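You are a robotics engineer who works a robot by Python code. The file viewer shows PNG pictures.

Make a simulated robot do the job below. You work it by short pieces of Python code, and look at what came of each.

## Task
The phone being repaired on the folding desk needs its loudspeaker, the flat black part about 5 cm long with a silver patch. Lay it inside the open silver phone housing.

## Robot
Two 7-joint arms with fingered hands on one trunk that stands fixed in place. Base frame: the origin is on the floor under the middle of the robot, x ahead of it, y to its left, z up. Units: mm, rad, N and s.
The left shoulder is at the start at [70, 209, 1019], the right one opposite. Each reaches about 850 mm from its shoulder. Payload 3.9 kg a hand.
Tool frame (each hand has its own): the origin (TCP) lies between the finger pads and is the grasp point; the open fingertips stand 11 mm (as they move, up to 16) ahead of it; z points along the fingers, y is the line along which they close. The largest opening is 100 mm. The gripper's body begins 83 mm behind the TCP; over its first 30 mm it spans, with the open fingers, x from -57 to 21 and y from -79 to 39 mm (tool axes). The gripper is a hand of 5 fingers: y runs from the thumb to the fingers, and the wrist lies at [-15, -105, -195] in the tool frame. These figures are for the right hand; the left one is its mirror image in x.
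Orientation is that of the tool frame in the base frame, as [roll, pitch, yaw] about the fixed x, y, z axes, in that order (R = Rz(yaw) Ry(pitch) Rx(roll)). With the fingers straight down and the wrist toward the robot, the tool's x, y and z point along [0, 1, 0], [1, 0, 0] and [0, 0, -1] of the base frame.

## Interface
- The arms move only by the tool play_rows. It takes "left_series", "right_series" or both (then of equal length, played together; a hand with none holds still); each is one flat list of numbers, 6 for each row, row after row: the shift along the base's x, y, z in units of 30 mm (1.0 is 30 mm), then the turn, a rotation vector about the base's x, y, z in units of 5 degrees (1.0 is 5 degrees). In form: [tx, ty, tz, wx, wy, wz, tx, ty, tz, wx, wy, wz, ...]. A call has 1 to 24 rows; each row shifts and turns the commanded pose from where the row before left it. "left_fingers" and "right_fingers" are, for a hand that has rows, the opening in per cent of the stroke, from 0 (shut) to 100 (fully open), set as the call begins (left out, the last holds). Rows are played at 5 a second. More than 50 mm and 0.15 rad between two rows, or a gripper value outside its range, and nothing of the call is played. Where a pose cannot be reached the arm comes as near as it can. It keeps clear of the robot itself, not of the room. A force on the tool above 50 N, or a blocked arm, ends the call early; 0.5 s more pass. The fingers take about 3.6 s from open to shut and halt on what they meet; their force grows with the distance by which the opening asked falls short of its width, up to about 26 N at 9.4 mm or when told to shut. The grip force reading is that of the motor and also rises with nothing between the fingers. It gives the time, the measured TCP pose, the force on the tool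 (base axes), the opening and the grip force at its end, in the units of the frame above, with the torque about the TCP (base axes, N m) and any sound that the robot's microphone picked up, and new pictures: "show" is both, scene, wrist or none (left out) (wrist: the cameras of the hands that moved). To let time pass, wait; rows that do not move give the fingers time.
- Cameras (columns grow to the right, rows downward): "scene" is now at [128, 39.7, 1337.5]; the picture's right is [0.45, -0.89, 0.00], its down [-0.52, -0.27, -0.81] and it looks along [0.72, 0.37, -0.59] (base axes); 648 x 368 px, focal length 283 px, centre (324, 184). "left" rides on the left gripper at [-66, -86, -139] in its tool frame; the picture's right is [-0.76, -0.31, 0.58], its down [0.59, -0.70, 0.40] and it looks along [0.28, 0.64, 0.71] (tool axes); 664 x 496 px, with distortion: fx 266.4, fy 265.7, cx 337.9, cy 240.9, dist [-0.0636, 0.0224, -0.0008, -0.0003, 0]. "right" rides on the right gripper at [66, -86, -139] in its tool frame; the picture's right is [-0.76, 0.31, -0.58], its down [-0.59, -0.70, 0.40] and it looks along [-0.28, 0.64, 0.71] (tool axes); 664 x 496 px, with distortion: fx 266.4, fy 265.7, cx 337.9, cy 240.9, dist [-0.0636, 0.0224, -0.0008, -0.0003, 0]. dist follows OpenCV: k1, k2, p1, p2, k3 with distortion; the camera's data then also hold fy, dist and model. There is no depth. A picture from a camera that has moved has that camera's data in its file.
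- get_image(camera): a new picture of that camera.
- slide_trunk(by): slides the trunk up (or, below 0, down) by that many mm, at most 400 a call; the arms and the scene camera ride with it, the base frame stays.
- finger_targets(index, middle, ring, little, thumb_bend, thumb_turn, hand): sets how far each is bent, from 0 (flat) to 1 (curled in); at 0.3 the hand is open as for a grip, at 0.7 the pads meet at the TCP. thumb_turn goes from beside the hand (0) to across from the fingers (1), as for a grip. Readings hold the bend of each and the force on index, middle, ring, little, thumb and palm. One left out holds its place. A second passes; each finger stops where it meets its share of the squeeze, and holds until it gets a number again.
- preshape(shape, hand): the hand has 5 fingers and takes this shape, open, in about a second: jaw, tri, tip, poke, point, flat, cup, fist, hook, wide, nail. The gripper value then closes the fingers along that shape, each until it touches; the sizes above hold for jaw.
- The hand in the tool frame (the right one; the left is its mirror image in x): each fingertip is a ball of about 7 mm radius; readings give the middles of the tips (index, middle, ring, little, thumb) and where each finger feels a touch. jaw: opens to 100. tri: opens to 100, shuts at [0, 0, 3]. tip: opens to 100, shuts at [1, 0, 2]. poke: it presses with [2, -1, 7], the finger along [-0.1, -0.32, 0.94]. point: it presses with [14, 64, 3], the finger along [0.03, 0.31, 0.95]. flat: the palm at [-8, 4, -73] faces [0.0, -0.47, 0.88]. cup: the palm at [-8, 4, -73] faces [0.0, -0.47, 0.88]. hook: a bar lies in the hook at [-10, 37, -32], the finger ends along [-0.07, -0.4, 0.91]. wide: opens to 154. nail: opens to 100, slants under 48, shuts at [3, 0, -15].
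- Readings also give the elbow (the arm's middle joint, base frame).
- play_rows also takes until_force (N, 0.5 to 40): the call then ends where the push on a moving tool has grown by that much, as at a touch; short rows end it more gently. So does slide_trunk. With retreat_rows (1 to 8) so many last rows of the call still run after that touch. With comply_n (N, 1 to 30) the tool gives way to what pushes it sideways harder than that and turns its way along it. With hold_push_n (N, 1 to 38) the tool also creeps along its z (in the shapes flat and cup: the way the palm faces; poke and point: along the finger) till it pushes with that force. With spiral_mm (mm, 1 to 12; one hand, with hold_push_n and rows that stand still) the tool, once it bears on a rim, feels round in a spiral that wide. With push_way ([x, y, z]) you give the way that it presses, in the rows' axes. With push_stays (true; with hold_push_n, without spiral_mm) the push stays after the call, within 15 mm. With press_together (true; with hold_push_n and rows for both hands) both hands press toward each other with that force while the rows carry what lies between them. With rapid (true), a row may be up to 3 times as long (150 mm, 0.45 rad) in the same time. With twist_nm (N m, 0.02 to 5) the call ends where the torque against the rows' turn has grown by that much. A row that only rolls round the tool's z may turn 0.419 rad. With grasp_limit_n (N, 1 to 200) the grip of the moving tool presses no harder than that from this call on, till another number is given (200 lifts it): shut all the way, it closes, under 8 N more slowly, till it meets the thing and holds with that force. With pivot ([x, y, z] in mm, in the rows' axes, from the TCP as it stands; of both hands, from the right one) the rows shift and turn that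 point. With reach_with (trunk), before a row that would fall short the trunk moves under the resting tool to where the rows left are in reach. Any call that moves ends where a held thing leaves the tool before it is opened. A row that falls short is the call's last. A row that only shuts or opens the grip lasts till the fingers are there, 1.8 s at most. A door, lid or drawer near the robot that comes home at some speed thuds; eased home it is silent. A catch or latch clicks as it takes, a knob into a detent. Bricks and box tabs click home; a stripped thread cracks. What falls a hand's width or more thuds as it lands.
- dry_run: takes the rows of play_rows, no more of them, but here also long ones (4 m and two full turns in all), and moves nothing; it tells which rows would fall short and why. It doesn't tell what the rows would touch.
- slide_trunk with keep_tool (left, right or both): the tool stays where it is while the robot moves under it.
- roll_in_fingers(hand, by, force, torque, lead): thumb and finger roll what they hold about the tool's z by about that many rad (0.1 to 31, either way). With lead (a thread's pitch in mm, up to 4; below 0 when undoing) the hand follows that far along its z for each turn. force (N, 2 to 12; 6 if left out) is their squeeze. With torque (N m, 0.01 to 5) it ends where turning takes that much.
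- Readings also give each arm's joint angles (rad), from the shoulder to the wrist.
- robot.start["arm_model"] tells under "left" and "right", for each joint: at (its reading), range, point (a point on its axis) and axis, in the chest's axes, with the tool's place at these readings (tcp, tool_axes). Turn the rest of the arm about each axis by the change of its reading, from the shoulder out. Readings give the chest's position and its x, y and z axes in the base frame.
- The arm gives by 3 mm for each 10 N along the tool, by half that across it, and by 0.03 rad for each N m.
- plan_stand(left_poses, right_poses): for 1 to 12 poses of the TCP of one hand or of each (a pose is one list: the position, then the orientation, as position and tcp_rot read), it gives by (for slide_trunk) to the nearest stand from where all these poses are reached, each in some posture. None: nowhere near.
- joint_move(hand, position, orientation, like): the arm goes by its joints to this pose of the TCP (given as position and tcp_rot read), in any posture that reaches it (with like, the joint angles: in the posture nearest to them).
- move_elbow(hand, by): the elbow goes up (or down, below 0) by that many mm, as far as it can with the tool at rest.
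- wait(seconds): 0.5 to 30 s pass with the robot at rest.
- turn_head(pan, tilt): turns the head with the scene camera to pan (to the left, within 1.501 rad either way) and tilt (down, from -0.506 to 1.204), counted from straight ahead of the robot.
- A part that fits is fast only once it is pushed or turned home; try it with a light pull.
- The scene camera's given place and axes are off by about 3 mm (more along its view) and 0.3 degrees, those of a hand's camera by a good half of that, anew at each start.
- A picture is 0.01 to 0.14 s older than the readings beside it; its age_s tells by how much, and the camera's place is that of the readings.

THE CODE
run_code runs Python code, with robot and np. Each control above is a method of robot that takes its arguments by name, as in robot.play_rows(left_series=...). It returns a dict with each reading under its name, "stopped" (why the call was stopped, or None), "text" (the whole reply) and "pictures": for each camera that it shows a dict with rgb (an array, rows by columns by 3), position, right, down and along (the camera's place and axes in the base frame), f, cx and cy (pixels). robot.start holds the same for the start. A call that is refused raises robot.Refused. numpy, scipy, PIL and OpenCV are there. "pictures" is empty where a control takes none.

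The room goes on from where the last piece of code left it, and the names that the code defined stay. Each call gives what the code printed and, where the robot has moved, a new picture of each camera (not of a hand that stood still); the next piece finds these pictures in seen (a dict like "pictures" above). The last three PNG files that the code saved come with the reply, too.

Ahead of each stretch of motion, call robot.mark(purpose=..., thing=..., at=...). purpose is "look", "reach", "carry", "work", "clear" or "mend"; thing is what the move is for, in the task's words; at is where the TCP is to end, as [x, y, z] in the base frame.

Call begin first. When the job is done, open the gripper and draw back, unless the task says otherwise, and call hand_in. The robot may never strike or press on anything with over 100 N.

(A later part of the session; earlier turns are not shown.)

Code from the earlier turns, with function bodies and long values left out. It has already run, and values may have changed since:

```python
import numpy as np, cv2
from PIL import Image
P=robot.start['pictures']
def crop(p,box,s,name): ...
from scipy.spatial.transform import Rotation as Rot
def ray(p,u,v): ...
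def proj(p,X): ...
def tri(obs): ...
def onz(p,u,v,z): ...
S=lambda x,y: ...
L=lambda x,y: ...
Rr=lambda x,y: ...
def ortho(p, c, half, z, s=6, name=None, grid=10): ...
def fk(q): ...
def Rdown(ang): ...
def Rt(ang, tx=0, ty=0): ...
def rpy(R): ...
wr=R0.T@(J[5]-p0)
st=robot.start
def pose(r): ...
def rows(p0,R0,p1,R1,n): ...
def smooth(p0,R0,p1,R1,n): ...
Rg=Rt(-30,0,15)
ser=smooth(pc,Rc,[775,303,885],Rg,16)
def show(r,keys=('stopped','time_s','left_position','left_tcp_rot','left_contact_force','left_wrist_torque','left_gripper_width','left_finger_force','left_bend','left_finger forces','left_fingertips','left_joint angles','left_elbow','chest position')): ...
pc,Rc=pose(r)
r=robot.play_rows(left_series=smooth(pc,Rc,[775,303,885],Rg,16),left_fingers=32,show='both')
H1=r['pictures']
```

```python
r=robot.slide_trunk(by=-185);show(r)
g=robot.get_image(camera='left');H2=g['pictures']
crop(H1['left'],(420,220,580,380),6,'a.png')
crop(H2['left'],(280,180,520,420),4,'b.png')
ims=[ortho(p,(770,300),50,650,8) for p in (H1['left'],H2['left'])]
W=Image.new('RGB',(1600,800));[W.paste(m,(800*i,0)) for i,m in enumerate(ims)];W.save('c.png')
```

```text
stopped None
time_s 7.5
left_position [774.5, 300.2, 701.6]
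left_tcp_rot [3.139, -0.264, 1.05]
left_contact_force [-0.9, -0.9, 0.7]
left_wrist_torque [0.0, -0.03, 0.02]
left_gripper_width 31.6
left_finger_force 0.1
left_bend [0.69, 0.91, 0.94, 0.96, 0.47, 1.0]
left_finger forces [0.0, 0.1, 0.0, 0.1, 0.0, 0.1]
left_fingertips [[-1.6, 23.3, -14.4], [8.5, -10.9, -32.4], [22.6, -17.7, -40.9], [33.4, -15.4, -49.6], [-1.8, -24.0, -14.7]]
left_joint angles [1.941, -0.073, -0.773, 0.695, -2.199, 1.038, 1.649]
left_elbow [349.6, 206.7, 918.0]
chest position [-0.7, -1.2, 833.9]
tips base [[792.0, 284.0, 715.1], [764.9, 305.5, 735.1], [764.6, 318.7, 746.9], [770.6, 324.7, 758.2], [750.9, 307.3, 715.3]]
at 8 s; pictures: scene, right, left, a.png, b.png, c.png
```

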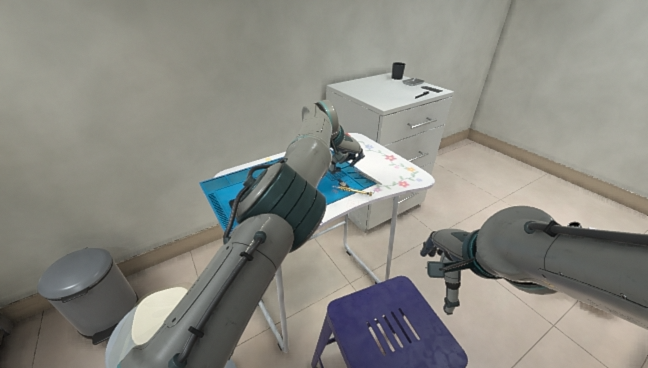

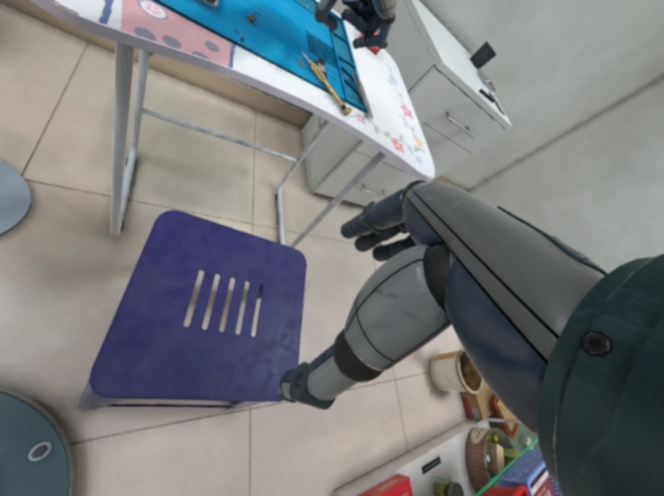

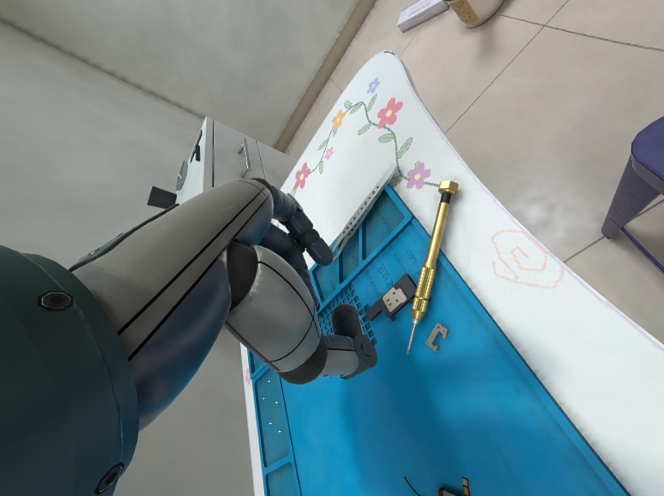

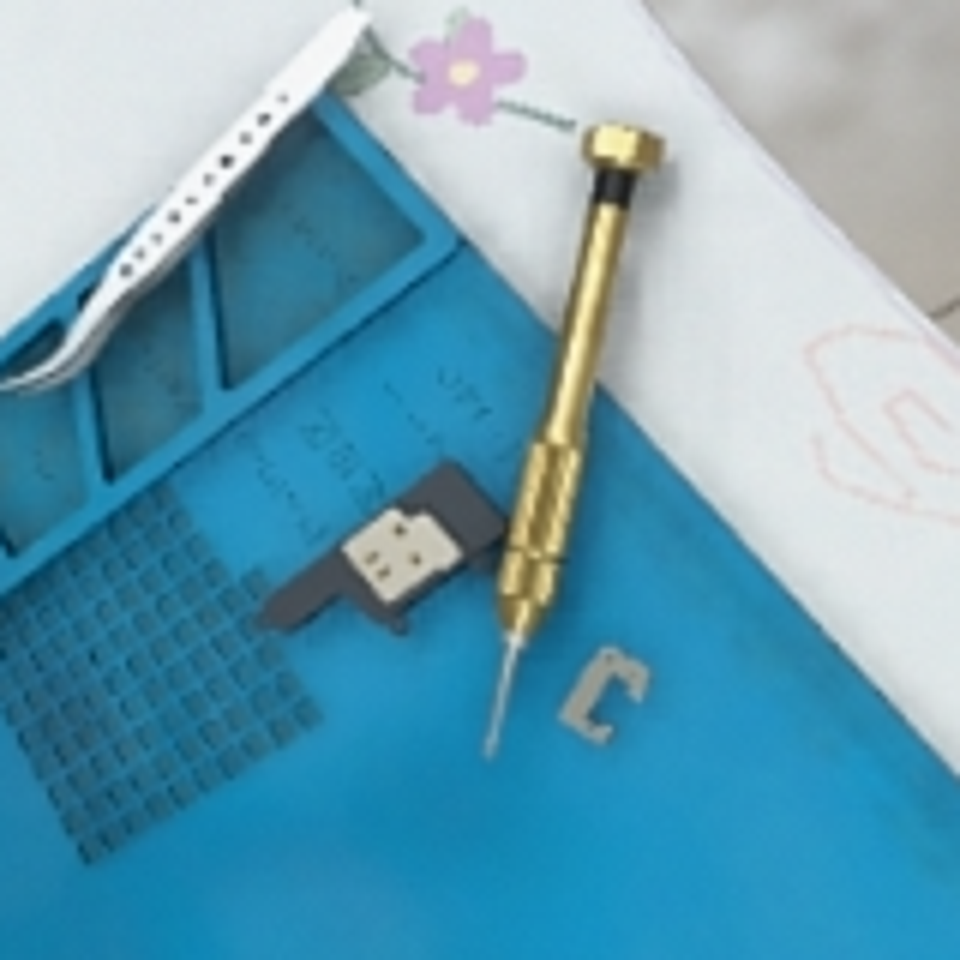

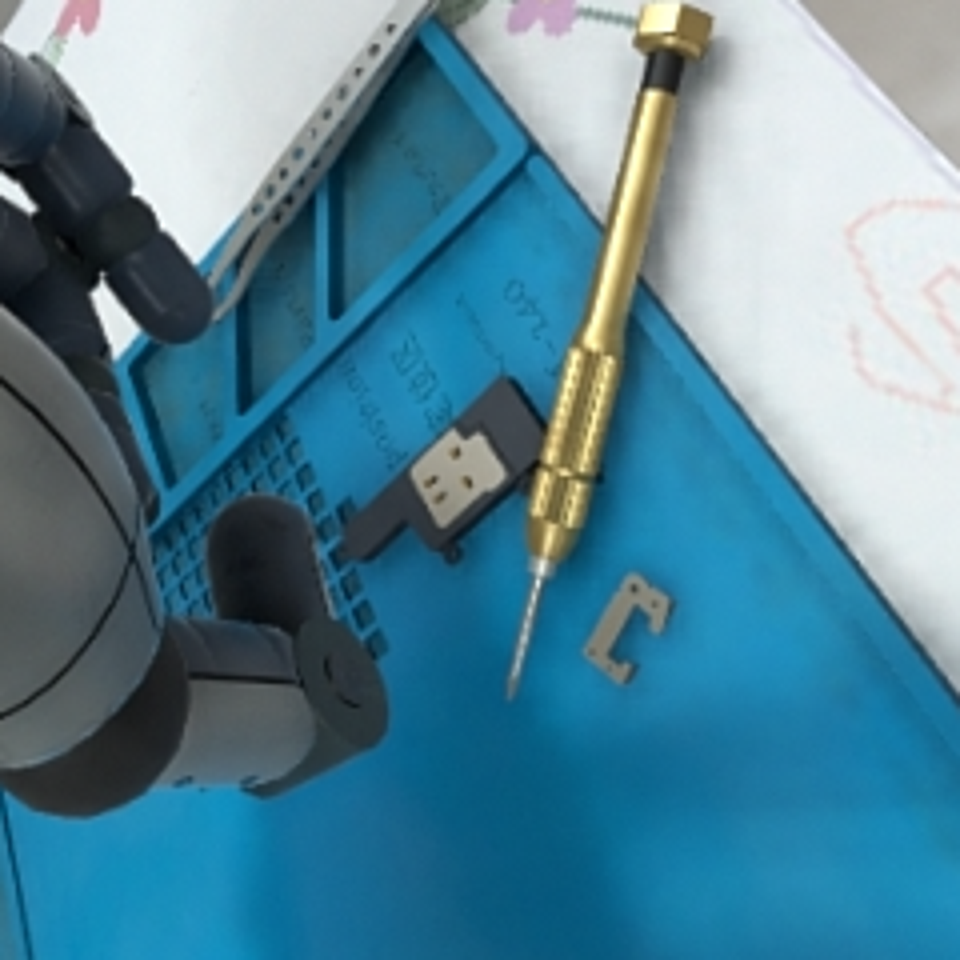

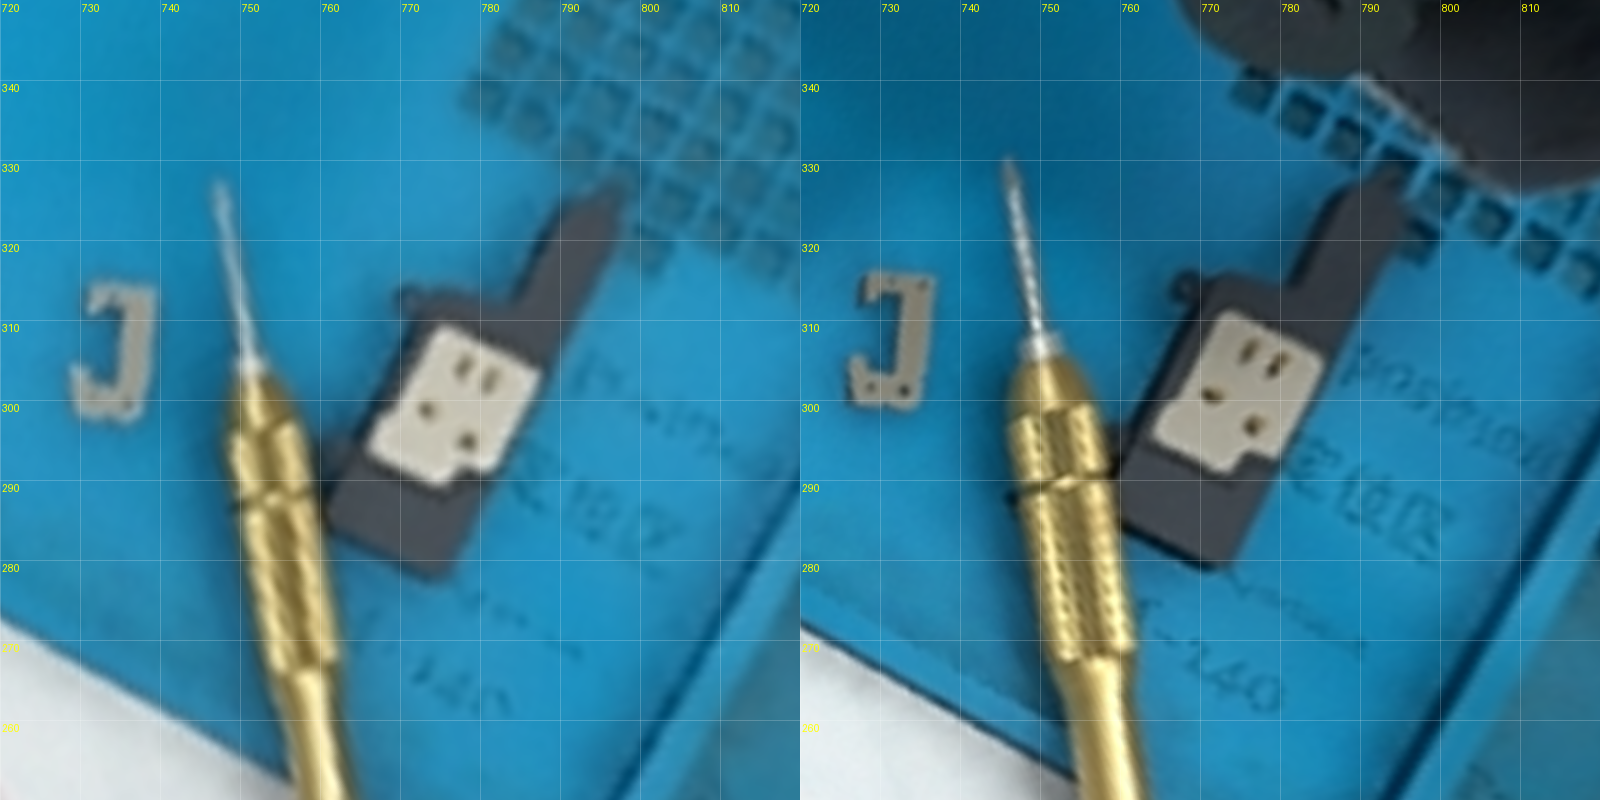

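```python
def avg(cam,n=6):
    ps=[robot.get_image(camera=cam)['pictures'][cam] for _ in range(n)]
    p=dict(ps[-1]);p['rgb']=np.mean([q['rgb'].astype(float) for q in ps],0);return p
A2=avg('left');print(A2['position'],H2['left']['position'],H1['left']['position'])
g=robot.get_image(camera='left');print(g['text'])
a1=lambda x,y:(H1['left'],420+x/6-.5,220+y/6-.5)
a2=lambda x,y:(H2['left'],280+x/4-.5,180+y/4-.5)
print('silver c',tri([a1(402,555),a2(458,478),L(635,190)]))
print('sd tip',tri([a1(488,758),a2(510,700),L(572,264)]))
print('sd neck',tri([a1(517,638),a2(541,568),L(640,226)]))
print('grid corner',tri([a1(325,720),a2(388,652),L(362,273)]))
print('tail',tri([a1(255,622),a2(332,553),L(540,205)]))
print('end corner',tri([a1(450,460),a2(506,378),L(703,162)]))
pc,Rc=pose(r)
tips=pc+np.array(r['left_fingertips'])@Rc.T
print((proj(A2,tips)+.5-[280,180])*4)
def ontool(p,u,v,x):
    o,d=ray(p,u,v);o=Rc.T@(o-pc);d=Rc.T@d;return (o+d*(x-o[0])/d[0]).round(1)
for x in (-2,-8,-10,-12): print('knuckle',ontool(*a2(342,680),x))
b=dict(A2);b['rgb']=255*(A2['rgb']/255)**0.6
crop(b,(280,210,440,390),6,'a.png')
crop(avg('right'),(290,0,400,110),8,'b.png')
crop(avg('scene'),(310,130,390,210),10,'c.png')
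```

```text
[649.2 257.9 818.7] [649.2 257.9 818.7] [ 650.4  256.6 1003.9]
taken
silver c (array([774.6, 299.6, 651.5]), [1.3, 1.7, 0.5])
sd tip (array([743.9, 326.5, 656.3]), [1.7, 2.0, 0.6])
sd neck (array([748.1, 303.8, 655.9]), [1.6, 1.9, 0.5])
grid corner (array([791.4, 361.6, 638.1]), [22.7, 16.2, 38.6])
tail (array([797.3, 327.7, 649.4]), [1.6, 1.8, 0.5])
end corner (array([774.4, 278.3, 649.5]), [1.3, 1.6, 0.7])
[[ 174.53303854  301.12463067]
 [ 106.78839724  478.43324399]
 [  -0.66950279  561.11067193]
 [-108.78151373  573.33988028]
 [ 266.57279681  549.37169978]]
knuckle [ -2.  -42.5  -7.6]
knuckle [ -8.  -46.8 -20.2]
knuckle [-10.  -48.2 -24.3]
knuckle [-12.  -49.6 -28.5]
at 8 s; pictures: a.png, b.png, c.png
```

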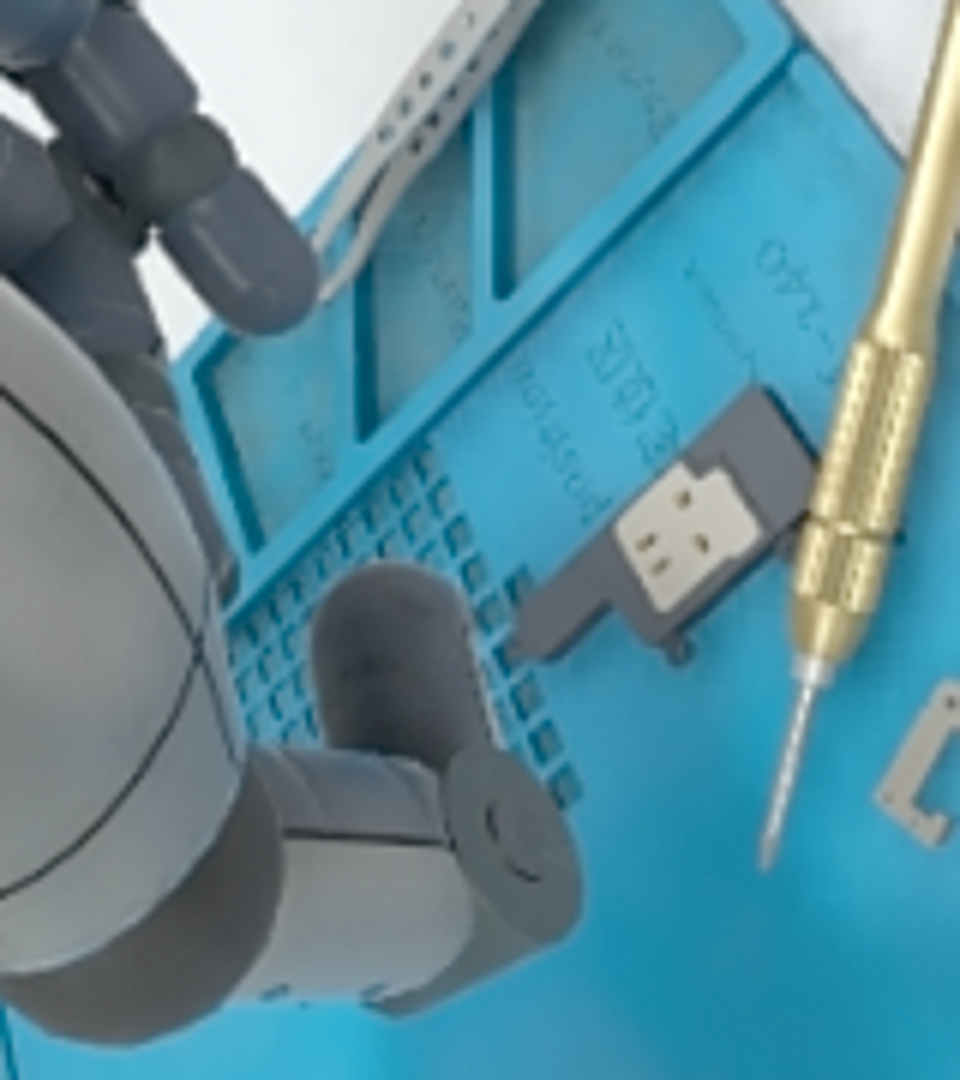

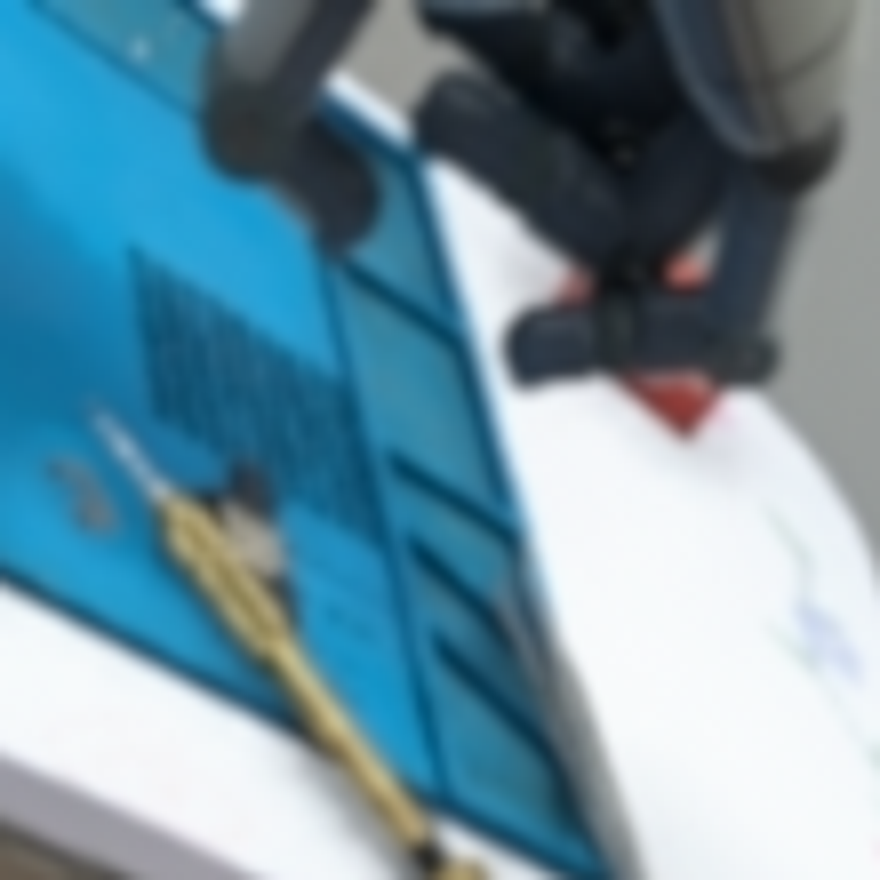

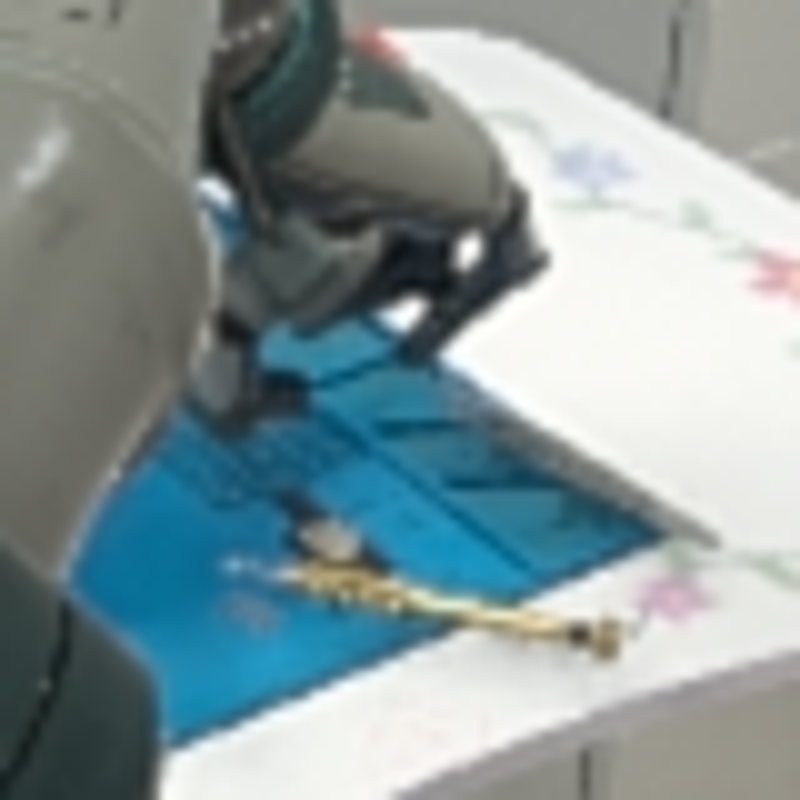

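```python
from scipy.optimize import least_squares
AR=avg('right');AS=avg('scene')
a3=lambda x,y:(A2,280+x/6-.5,210+y/6-.5)
def tp(X): return (proj(A2,pc+np.atleast_2d(X)@Rc.T)+.5-[280,210])*6
f=lambda v:np.r_[tp([-1.8-v[0],v[1],v[2]])[0]-[562,936],tp([-1.8+v[0],v[1],v[2]])[0]-[400,1017]]
s=least_squares(f,[10,-55,-25]);print(s.x,s.fun)
X,e=tri([(AR,290+245/8-.5,130/8-.5),(AS,310+232/10-.5,130+415/10-.5),a3(440,910)]);print('knuckle',Rc.T@(X-pc),e)
print('tips in right',(proj(AR,tips[[0,4]])+.5-[290,0])*8,'scene',(proj(AS,tips[[0,4]])+.5-[310,130])*10)
for x in (-10,-12,-14):
    print(x,[ontool(*a3(*q),x) for q in [(512,842),(475,745),(580,880),(555,938),(443,800)]])
# heights from the start view + close view
for n,o in dict(silver=[a2(458,478),L(635,190)],tip=[a2(510,700),L(572,264)],neck=[a2(541,568),L(640,226)],brk=[a2(632,587),L(660,257)],grid=[a2(388,652),L(522,249)],matc=[a2(530,152),L(845,70)]).items(): print(n,tri(o))
def ortho2(p,O,ang,half,z,s,name=None,grid=5):
    # local axes: right = v (ang), up = u (ang+90)
    a=np.radians(ang);Rz=np.array([[np.cos(a),np.sin(a),0],[-np.sin(a),np.cos(a),0],[0,0,1]])
    q=dict(p);q['position']=Rz@(np.array(p['position'])-[O[0],O[1],0])
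    for k in('right','down','along'):q[k]=Rz@p[k]
    return ortho(q,(0,0),half,z,s,name,grid)
ortho2(b,(773,300.6),-28,45,651.5,12,'a.png')
ortho2(P['left'],(773,300.6),-28,45,651.5,12,'b.png')
```

```text
[  7.8467935  -55.22265966 -21.8046033 ] [-1.93456029 -3.44958034  1.98887013  3.594868  ]
knuckle [  4.21076659 -42.59113058 -11.29933805] [3.9, 1.2, 3.3]
tips in right [[523.65235314 339.09355714]
 [321.22536059 193.11372439]] scene [[431.4612284  348.63116976]
 [300.28525633 396.85130704]]
-10 [array([-10. , -48.4, -24.6]), array([-10. , -40.1, -24.5]), array([-10. , -50.7, -15.4]), array([-10. , -55.9, -23.7]), array([-10. , -45.9, -33.1])]
-12 [array([-12. , -49.8, -28.8]), array([-12. , -41.8, -28.7]), array([-12. , -52. , -19.9]), array([-12. , -57. , -27.9]), array([-12. , -47.4, -36.9])]
-14 [array([-14. , -51.2, -32.9]), array([-14. , -43.5, -32.8]), array([-14. , -53.3, -24.4]), array([-14. , -58.2, -32.1]), array([-14. , -49. , -40.8])]
silver (array([771.1, 299.9, 654.4]), [0.4, 0.4])
tip (array([740.6, 326.4, 658.9]), [0.0, 0.0])
neck (array([744.8, 304.1, 658.8]), [0.2, 0.2])
brk (array([732.7, 300.6, 651.5]), [0.1, 0.1])
grid (array([773.1, 338. , 650.7]), [0.1, 0.1])
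matc (array([787.9, 236.2, 649.1]), [0.1, 0.1])
at 8 s; pictures: a.png, b.png
```

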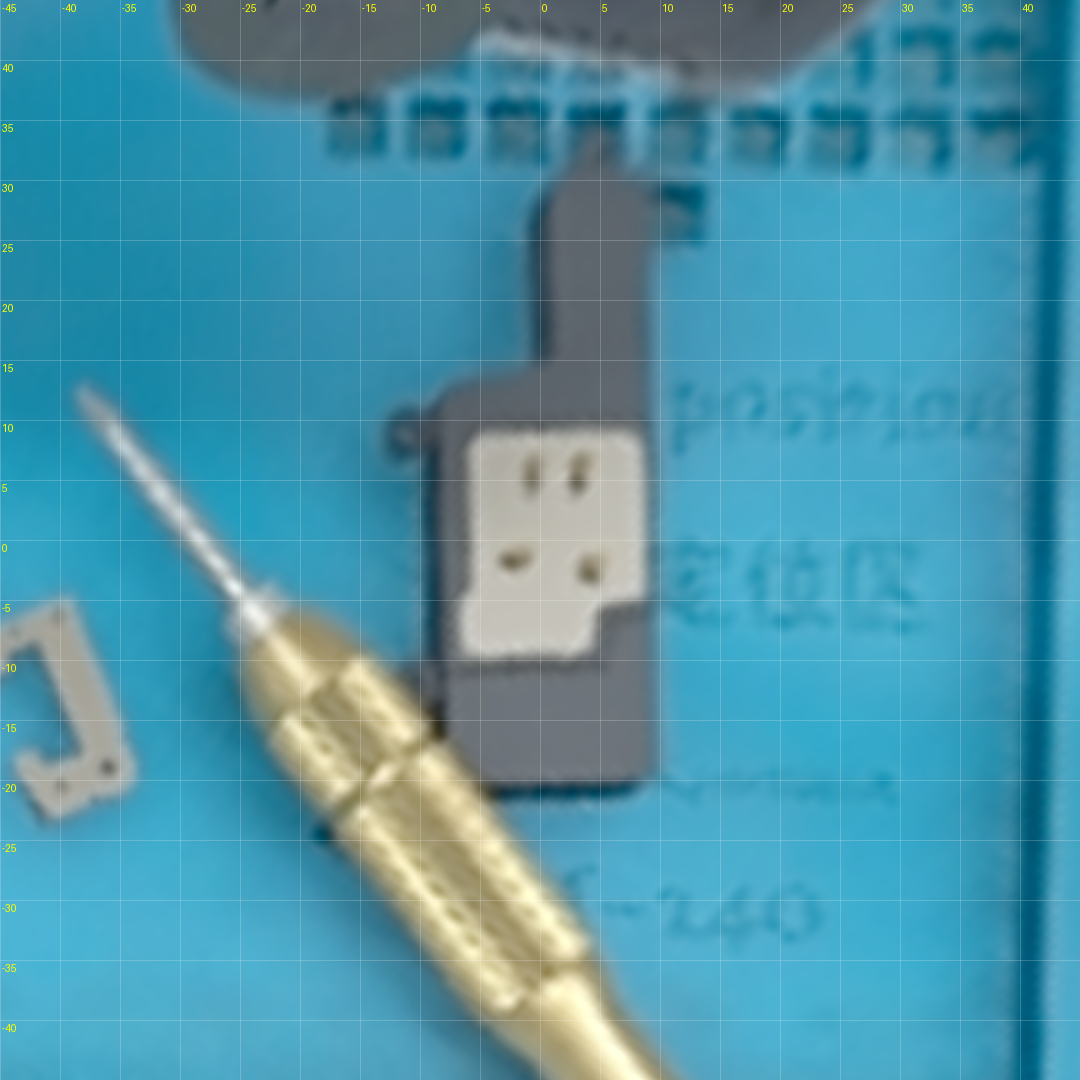

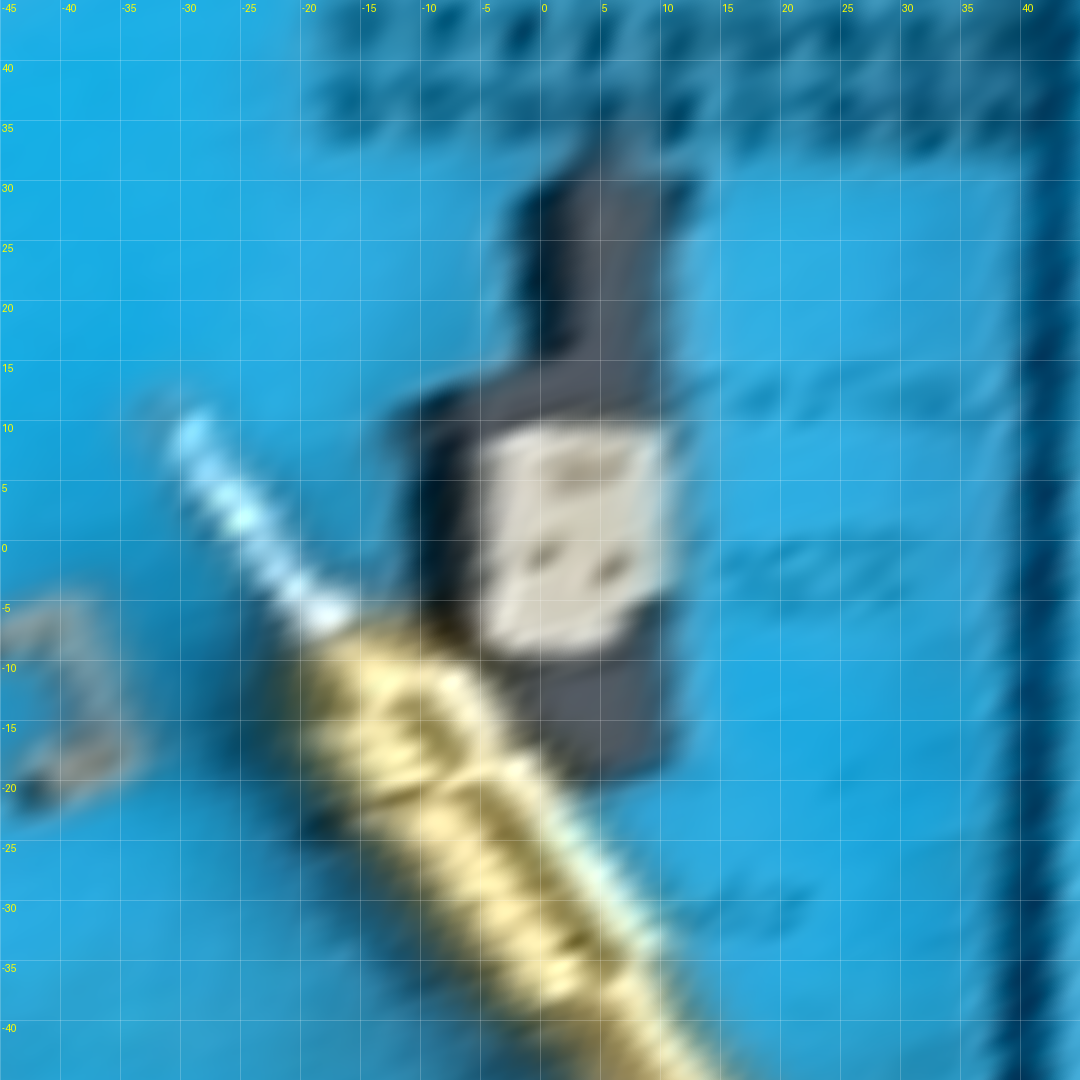

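```python
def zoom(p,X,h,s,g=0.7):
    u,v=proj(p,np.array(X,float))[0];u=int(u);v=int(v)
    a=(255*(p['rgb']/255)**g).astype(np.uint8)
    return Image.fromarray(a).crop((u-h,v-h,u+h,v+h)).resize((s,s),Image.LANCZOS)
X=[757,291,652]
ims=[zoom(A2,X,24,600),zoom(H1['left'],X,15,600),zoom(P['left'],X,15,600),zoom(AR,X,18,600),zoom(AS,X,14,600),zoom(P['right'],X,15,600)]
W=Image.new('RGB',(1800,1200));[W.paste(m,(600*(i%3),600*(i//3))) for i,m in enumerate(ims)];W.save('a.png')
for n,o in dict(cap=[a2(672,28),L(988,30)],blk=[a2(658,92),L(940,59)],sh=[a2(594,350),L(757,163)],groove=[a2(563,478),L(690,200)],flower=[a2(540,-15),L(940,-10)]).items(): print(n,tri(o))
```

```text
cap (array([764. , 209.3, 654.4]), [0.2, 0.2])
blk (array([761.4, 220.7, 654.8]), [0.2, 0.2])
sh (array([754.4, 267.5, 654.5]), [0.2, 0.2])
groove (array([747.8, 288.7, 657.9]), [0.5, 0.5])
flower (array([803.5, 205.4, 648.1]), [3.7, 3.7])
at 8 s; pictures: a.png
```

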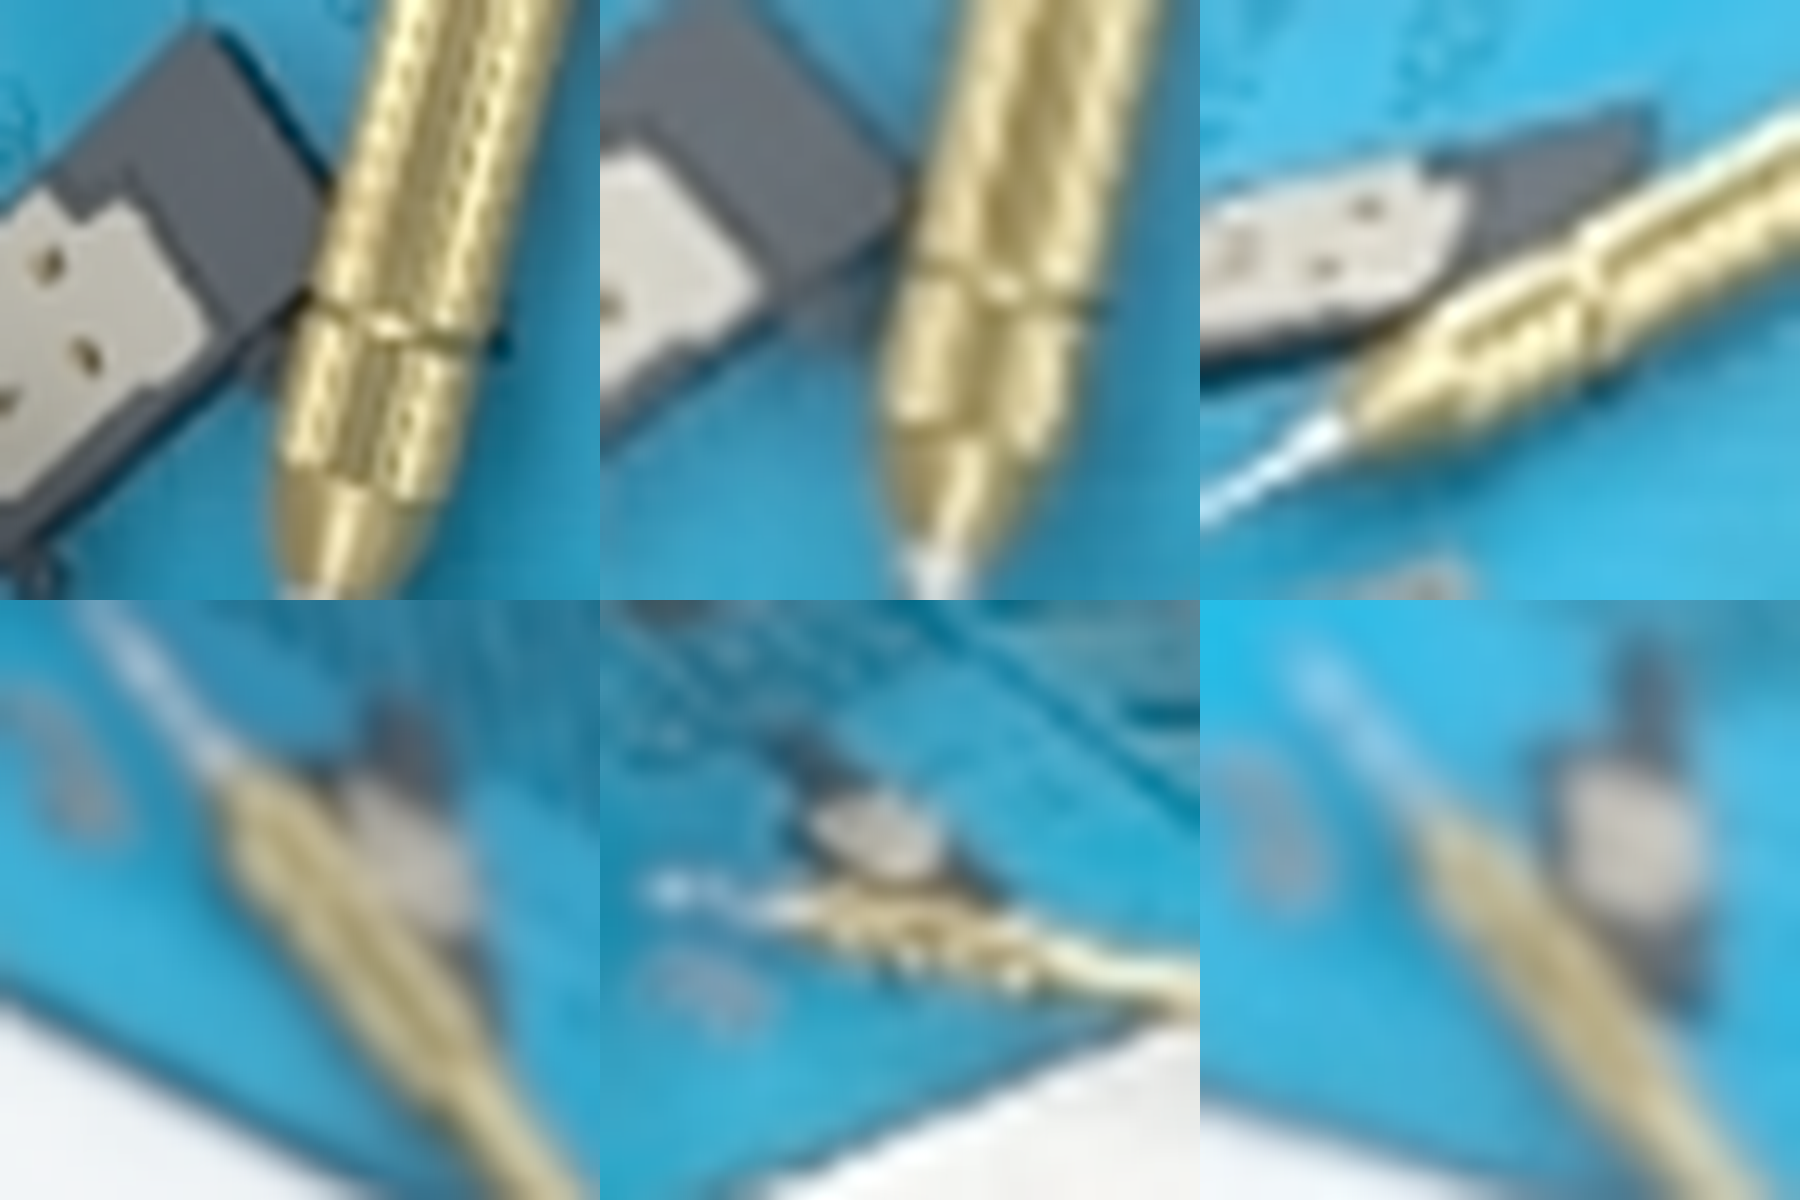

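```python
G=np.array([785.9,316.5,659.])   # middle of the tip balls
off=np.array([-1.7,-0.3,-14.8])
for ang,tx,ty in [(-28,0,12),(-26,0,12),(-26,0,14),(-26,0,15),(-26,0,17)]:
    R=Rt(ang,tx,ty);p=G-R@off;w=p+R@wr
    print(ang,tx,ty,p.round(1),round(np.linalg.norm(w-[69.3,207.5,834]),1),robot.dry_run(left_series=rows(pc,Rc,p,R,6))['text'].split('\n')[0])
```

```text
-28 0 12 [788.4 320.5 644.9] 629.8 every row is in reach
-26 0 12 [788.2 320.6 644.9] 628.0 every row is in reach
-26 0 14 [788.5 321.1 645.1] 624.1 every row is in reach
-26 0 15 [788.6 321.3 645.1] 622.2 every row is in reach
-26 0 17 [788.8 321.7 645.3] 618.4 every row is in reach
at 8 s; pictures: scene
```

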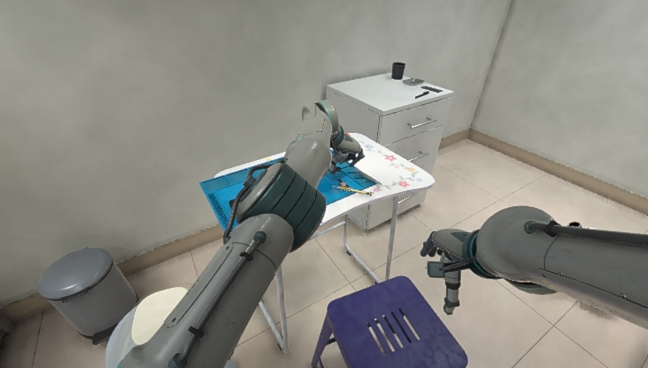

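```python
Rg=Rt(-26,0,17);pg=G-Rg@off
robot.mark(purpose='reach',thing='loudspeaker',at=[float(x) for x in pg.round(1)])
r=robot.play_rows(left_series=smooth(pc,Rc,pg+[0,0,13],Rg,6),left_fingers=19);show(r)
pc,Rc=pose(r);tips=pc+np.array(r['left_fingertips'])@Rc.T
A3=avg('left');AR3=avg('right')
def gam(p,g=0.65):
    b=dict(p);b['rgb']=255*(p['rgb']/255)**g;return b
crop(gam(A3),(280,220,440,380),6,'a.png')
ortho2(gam(A3),(773,300.6),-28,45,651.5,12,'b.png')
crop(gam(AR3),(280,10,380,110),8,'c.png')
def vu(X):
    a=np.radians(-28);X=np.atleast_2d(X)-[773,300.6,0];return np.stack([X@[np.cos(a),np.sin(a),0],X@[-np.sin(a),np.cos(a),0],X[:,2]],1).round(1)
print(vu(tips[[0,4]]),vu(A3['position']),vu(A2['position']))
```

```text
stopped None
time_s 9.2
left_position [788.4, 323.0, 657.7]
left_tcp_rot [3.14, -0.295, 1.109]
left_contact_force [0.6, 0.0, -0.7]
left_wrist_torque [-0.01, 0.01, -0.02]
left_gripper_width 18.8
left_finger_force 0.1
left_bend [0.73, 0.91, 0.94, 0.96, 0.48, 1.0]
left_finger forces [0.0, 0.0, 0.1, 0.1, 0.1, 0.1]
left_fingertips [[-2.7, 17.5, -14.2], [7.6, -11.9, -32.0], [23.2, -16.3, -41.1], [33.4, -15.4, -49.6], [-2.2, -17.2, -14.8]]
left_joint angles [1.803, -0.012, -0.81, 0.548, -2.18, 0.955, 1.754]
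left_elbow [355.8, 229.1, 878.2]
chest position [-0.7, -1.2, 833.9]
tips base [[801.1, 309.2, 670.5], [776.8, 326.5, 690.5], [778.3, 339.5, 703.7], [782.4, 345.6, 714.8], [770.1, 324.9, 671.2]]
[[ 20.7  20.8 670.5]
 [-14.   20.1 671.2]] [[-80.7 -80.  771.8]] [[-89.3 -95.8 818.7]]
at 9 s; pictures: scene, left, a.png, b.png, c.png
```

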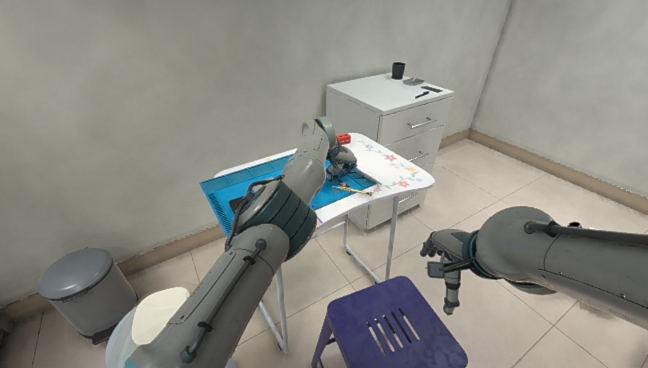

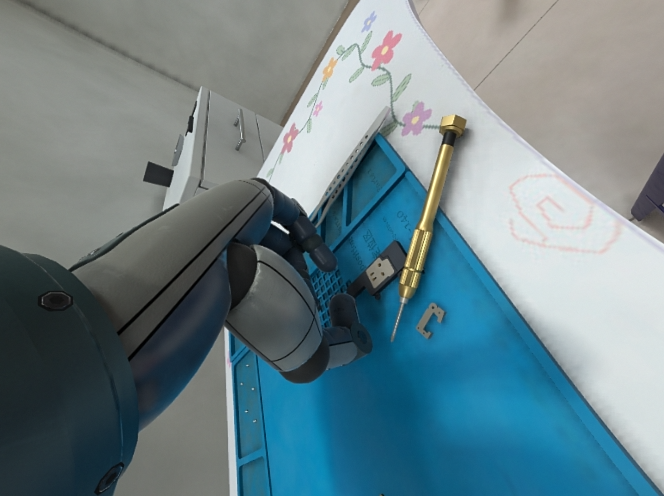

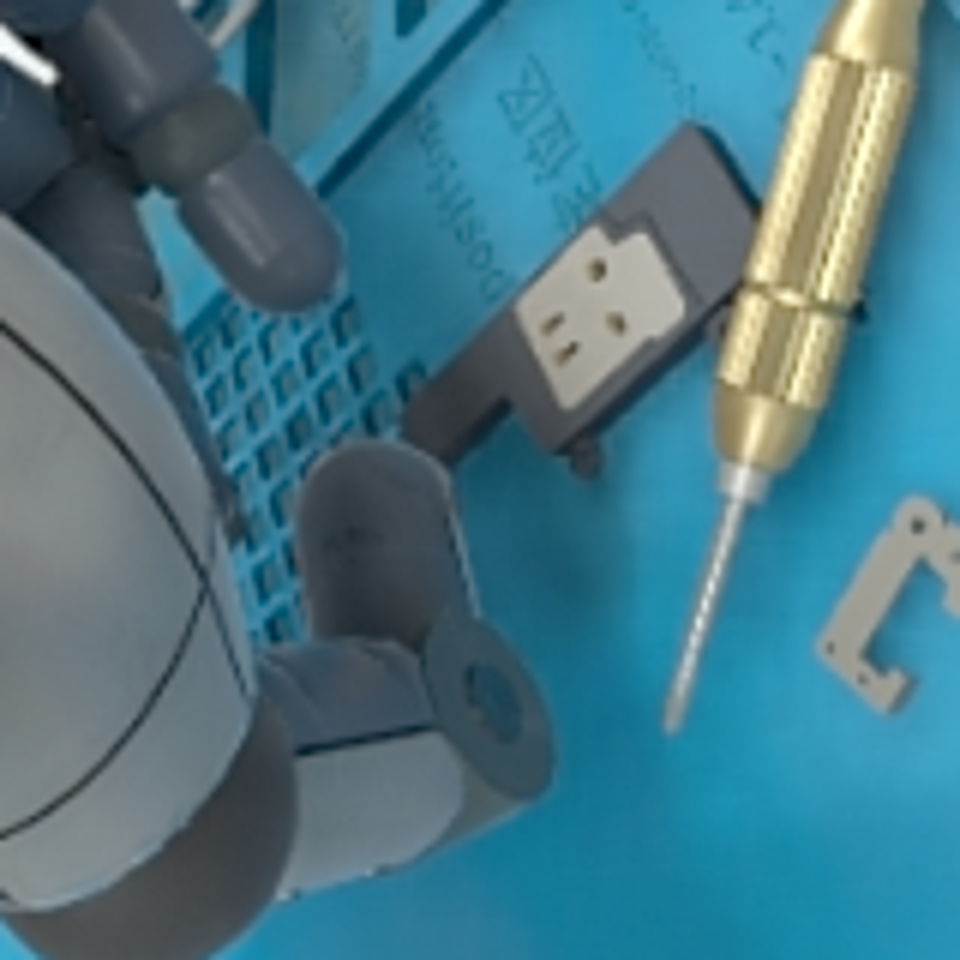

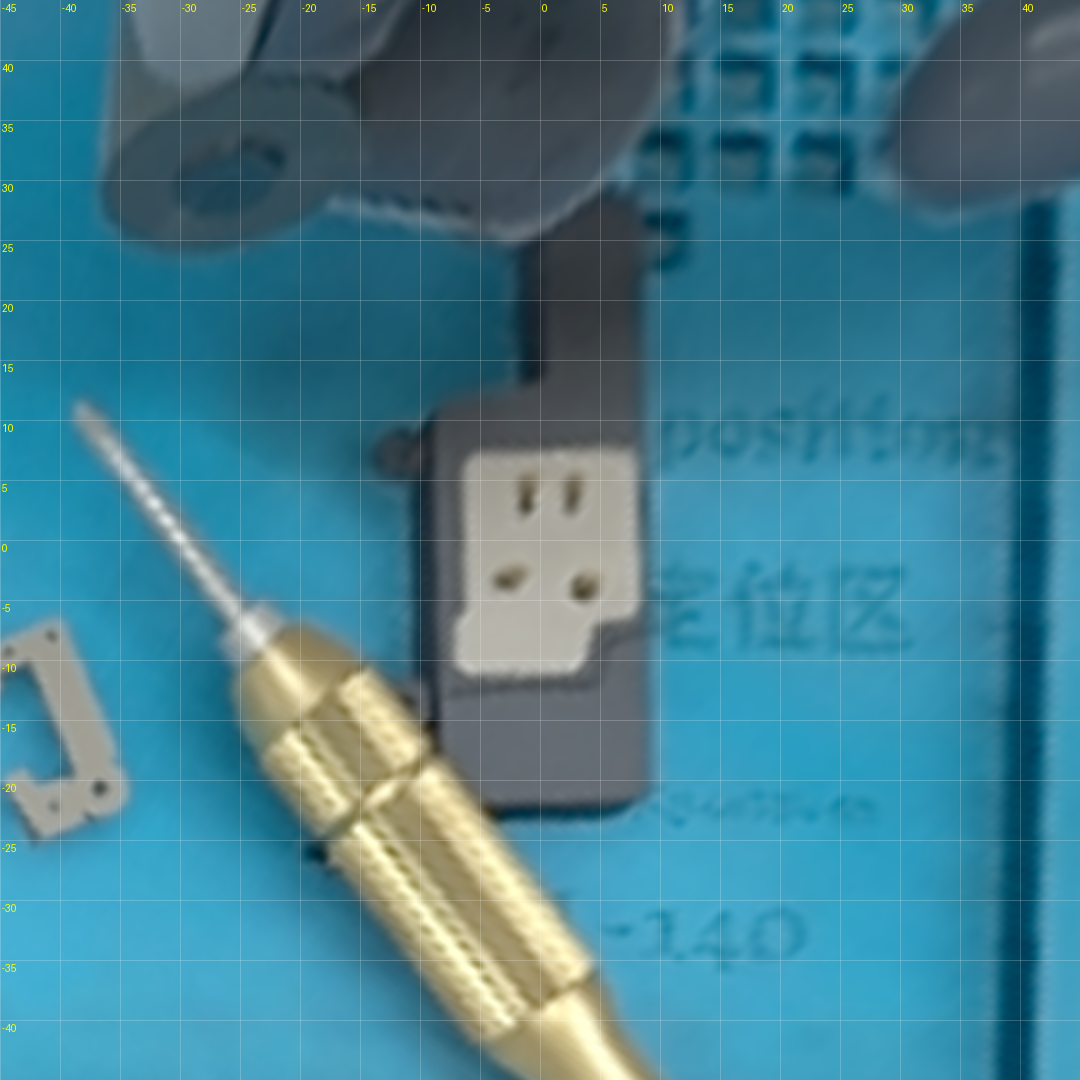

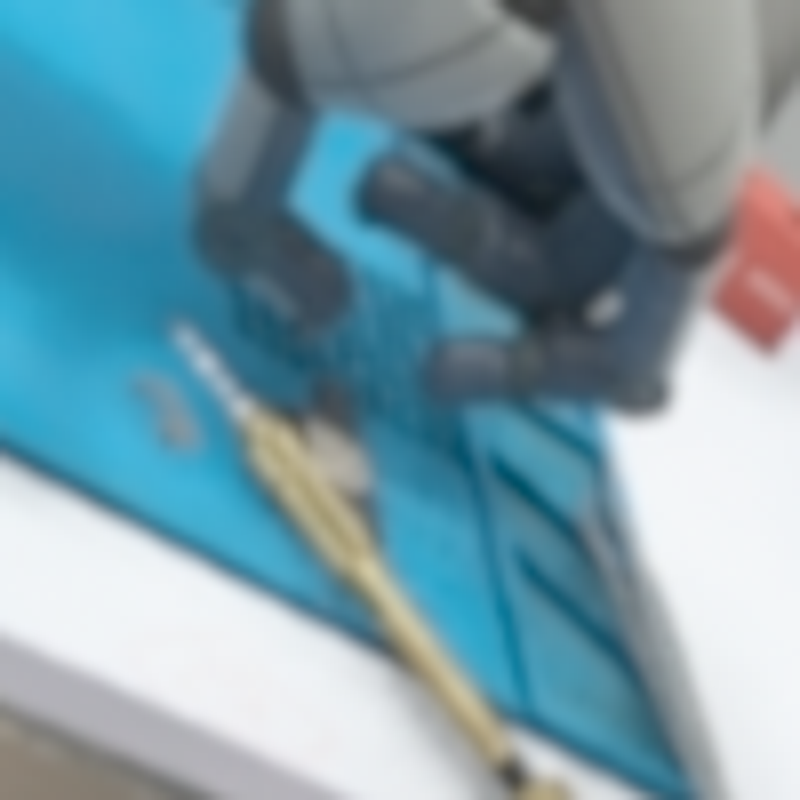

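```python
U=np.array([0.469,0.883,0]);V=np.array([0.883,-0.469,0])
def rws(steps): return [float(x) for s in steps for x in np.r_[np.array(s[:3])/30,(np.array(s[3:])/5 if len(s)>3 else [0,0,0])]]
steps=[-0.5*U+[0,0,-3],-0.5*U+[0,0,-3],[0,0,-2]]+[[0,0,-1.2]]*9
r=robot.play_rows(left_series=rws(steps),until_force=2.5);show(r)
pc,Rc=pose(r);tips=pc+np.array(r['left_fingertips'])@Rc.T
A4=avg('left');AR4=avg('right')
crop(gam(A4),(280,220,440,380),6,'a.png')
ortho2(gam(A4),(773,300.6),-28,45,651.5,12,'b.png')
crop(gam(AR4),(280,10,380,110),8,'c.png')
print(vu(tips[[0,4]]),vu(A4['position']))
```

```text
stopped stopped in row 10 (left hand): the force on the tool changed by as much as was asked; the commanded pose now lies on the row's line, as far along as the tool got
time_s 11.7
left_position [788.6, 321.8, 645.5]
left_tcp_rot [3.14, -0.295, 1.109]
left_contact_force [-0.1, -0.2, 1.9]
left_wrist_torque [0.01, -0.01, -0.02]
left_gripper_width 18.2
left_finger_force 0.1
left_bend [0.73, 0.91, 0.94, 0.96, 0.48, 1.0]
left_finger forces [1.4, 0.0, 0.0, 0.0, 0.0, 0.0]
left_fingertips [[-2.7, 17.5, -14.2], [7.6, -11.9, -32.0], [23.2, -16.3, -41.1], [33.4, -15.4, -49.6], [-2.2, -17.2, -14.8]]
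left_joint angles [1.784, -0.014, -0.803, 0.55, -2.162, 0.929, 1.749]
left_elbow [354.3, 226.8, 871.2]
chest position [-0.9, -1.3, 833.9]
tips base [[801.3, 308.0, 658.3], [777.0, 325.3, 678.3], [778.5, 338.3, 691.5], [782.6, 344.4, 702.6], [770.3, 323.7, 659.0]]
[[ 21.5  19.8 658.3]
 [-13.2  19.2 659. ]] [[-79.3 -79.3 757.8]]
at 12 s; pictures: scene, left, a.png, b.png, c.png
```

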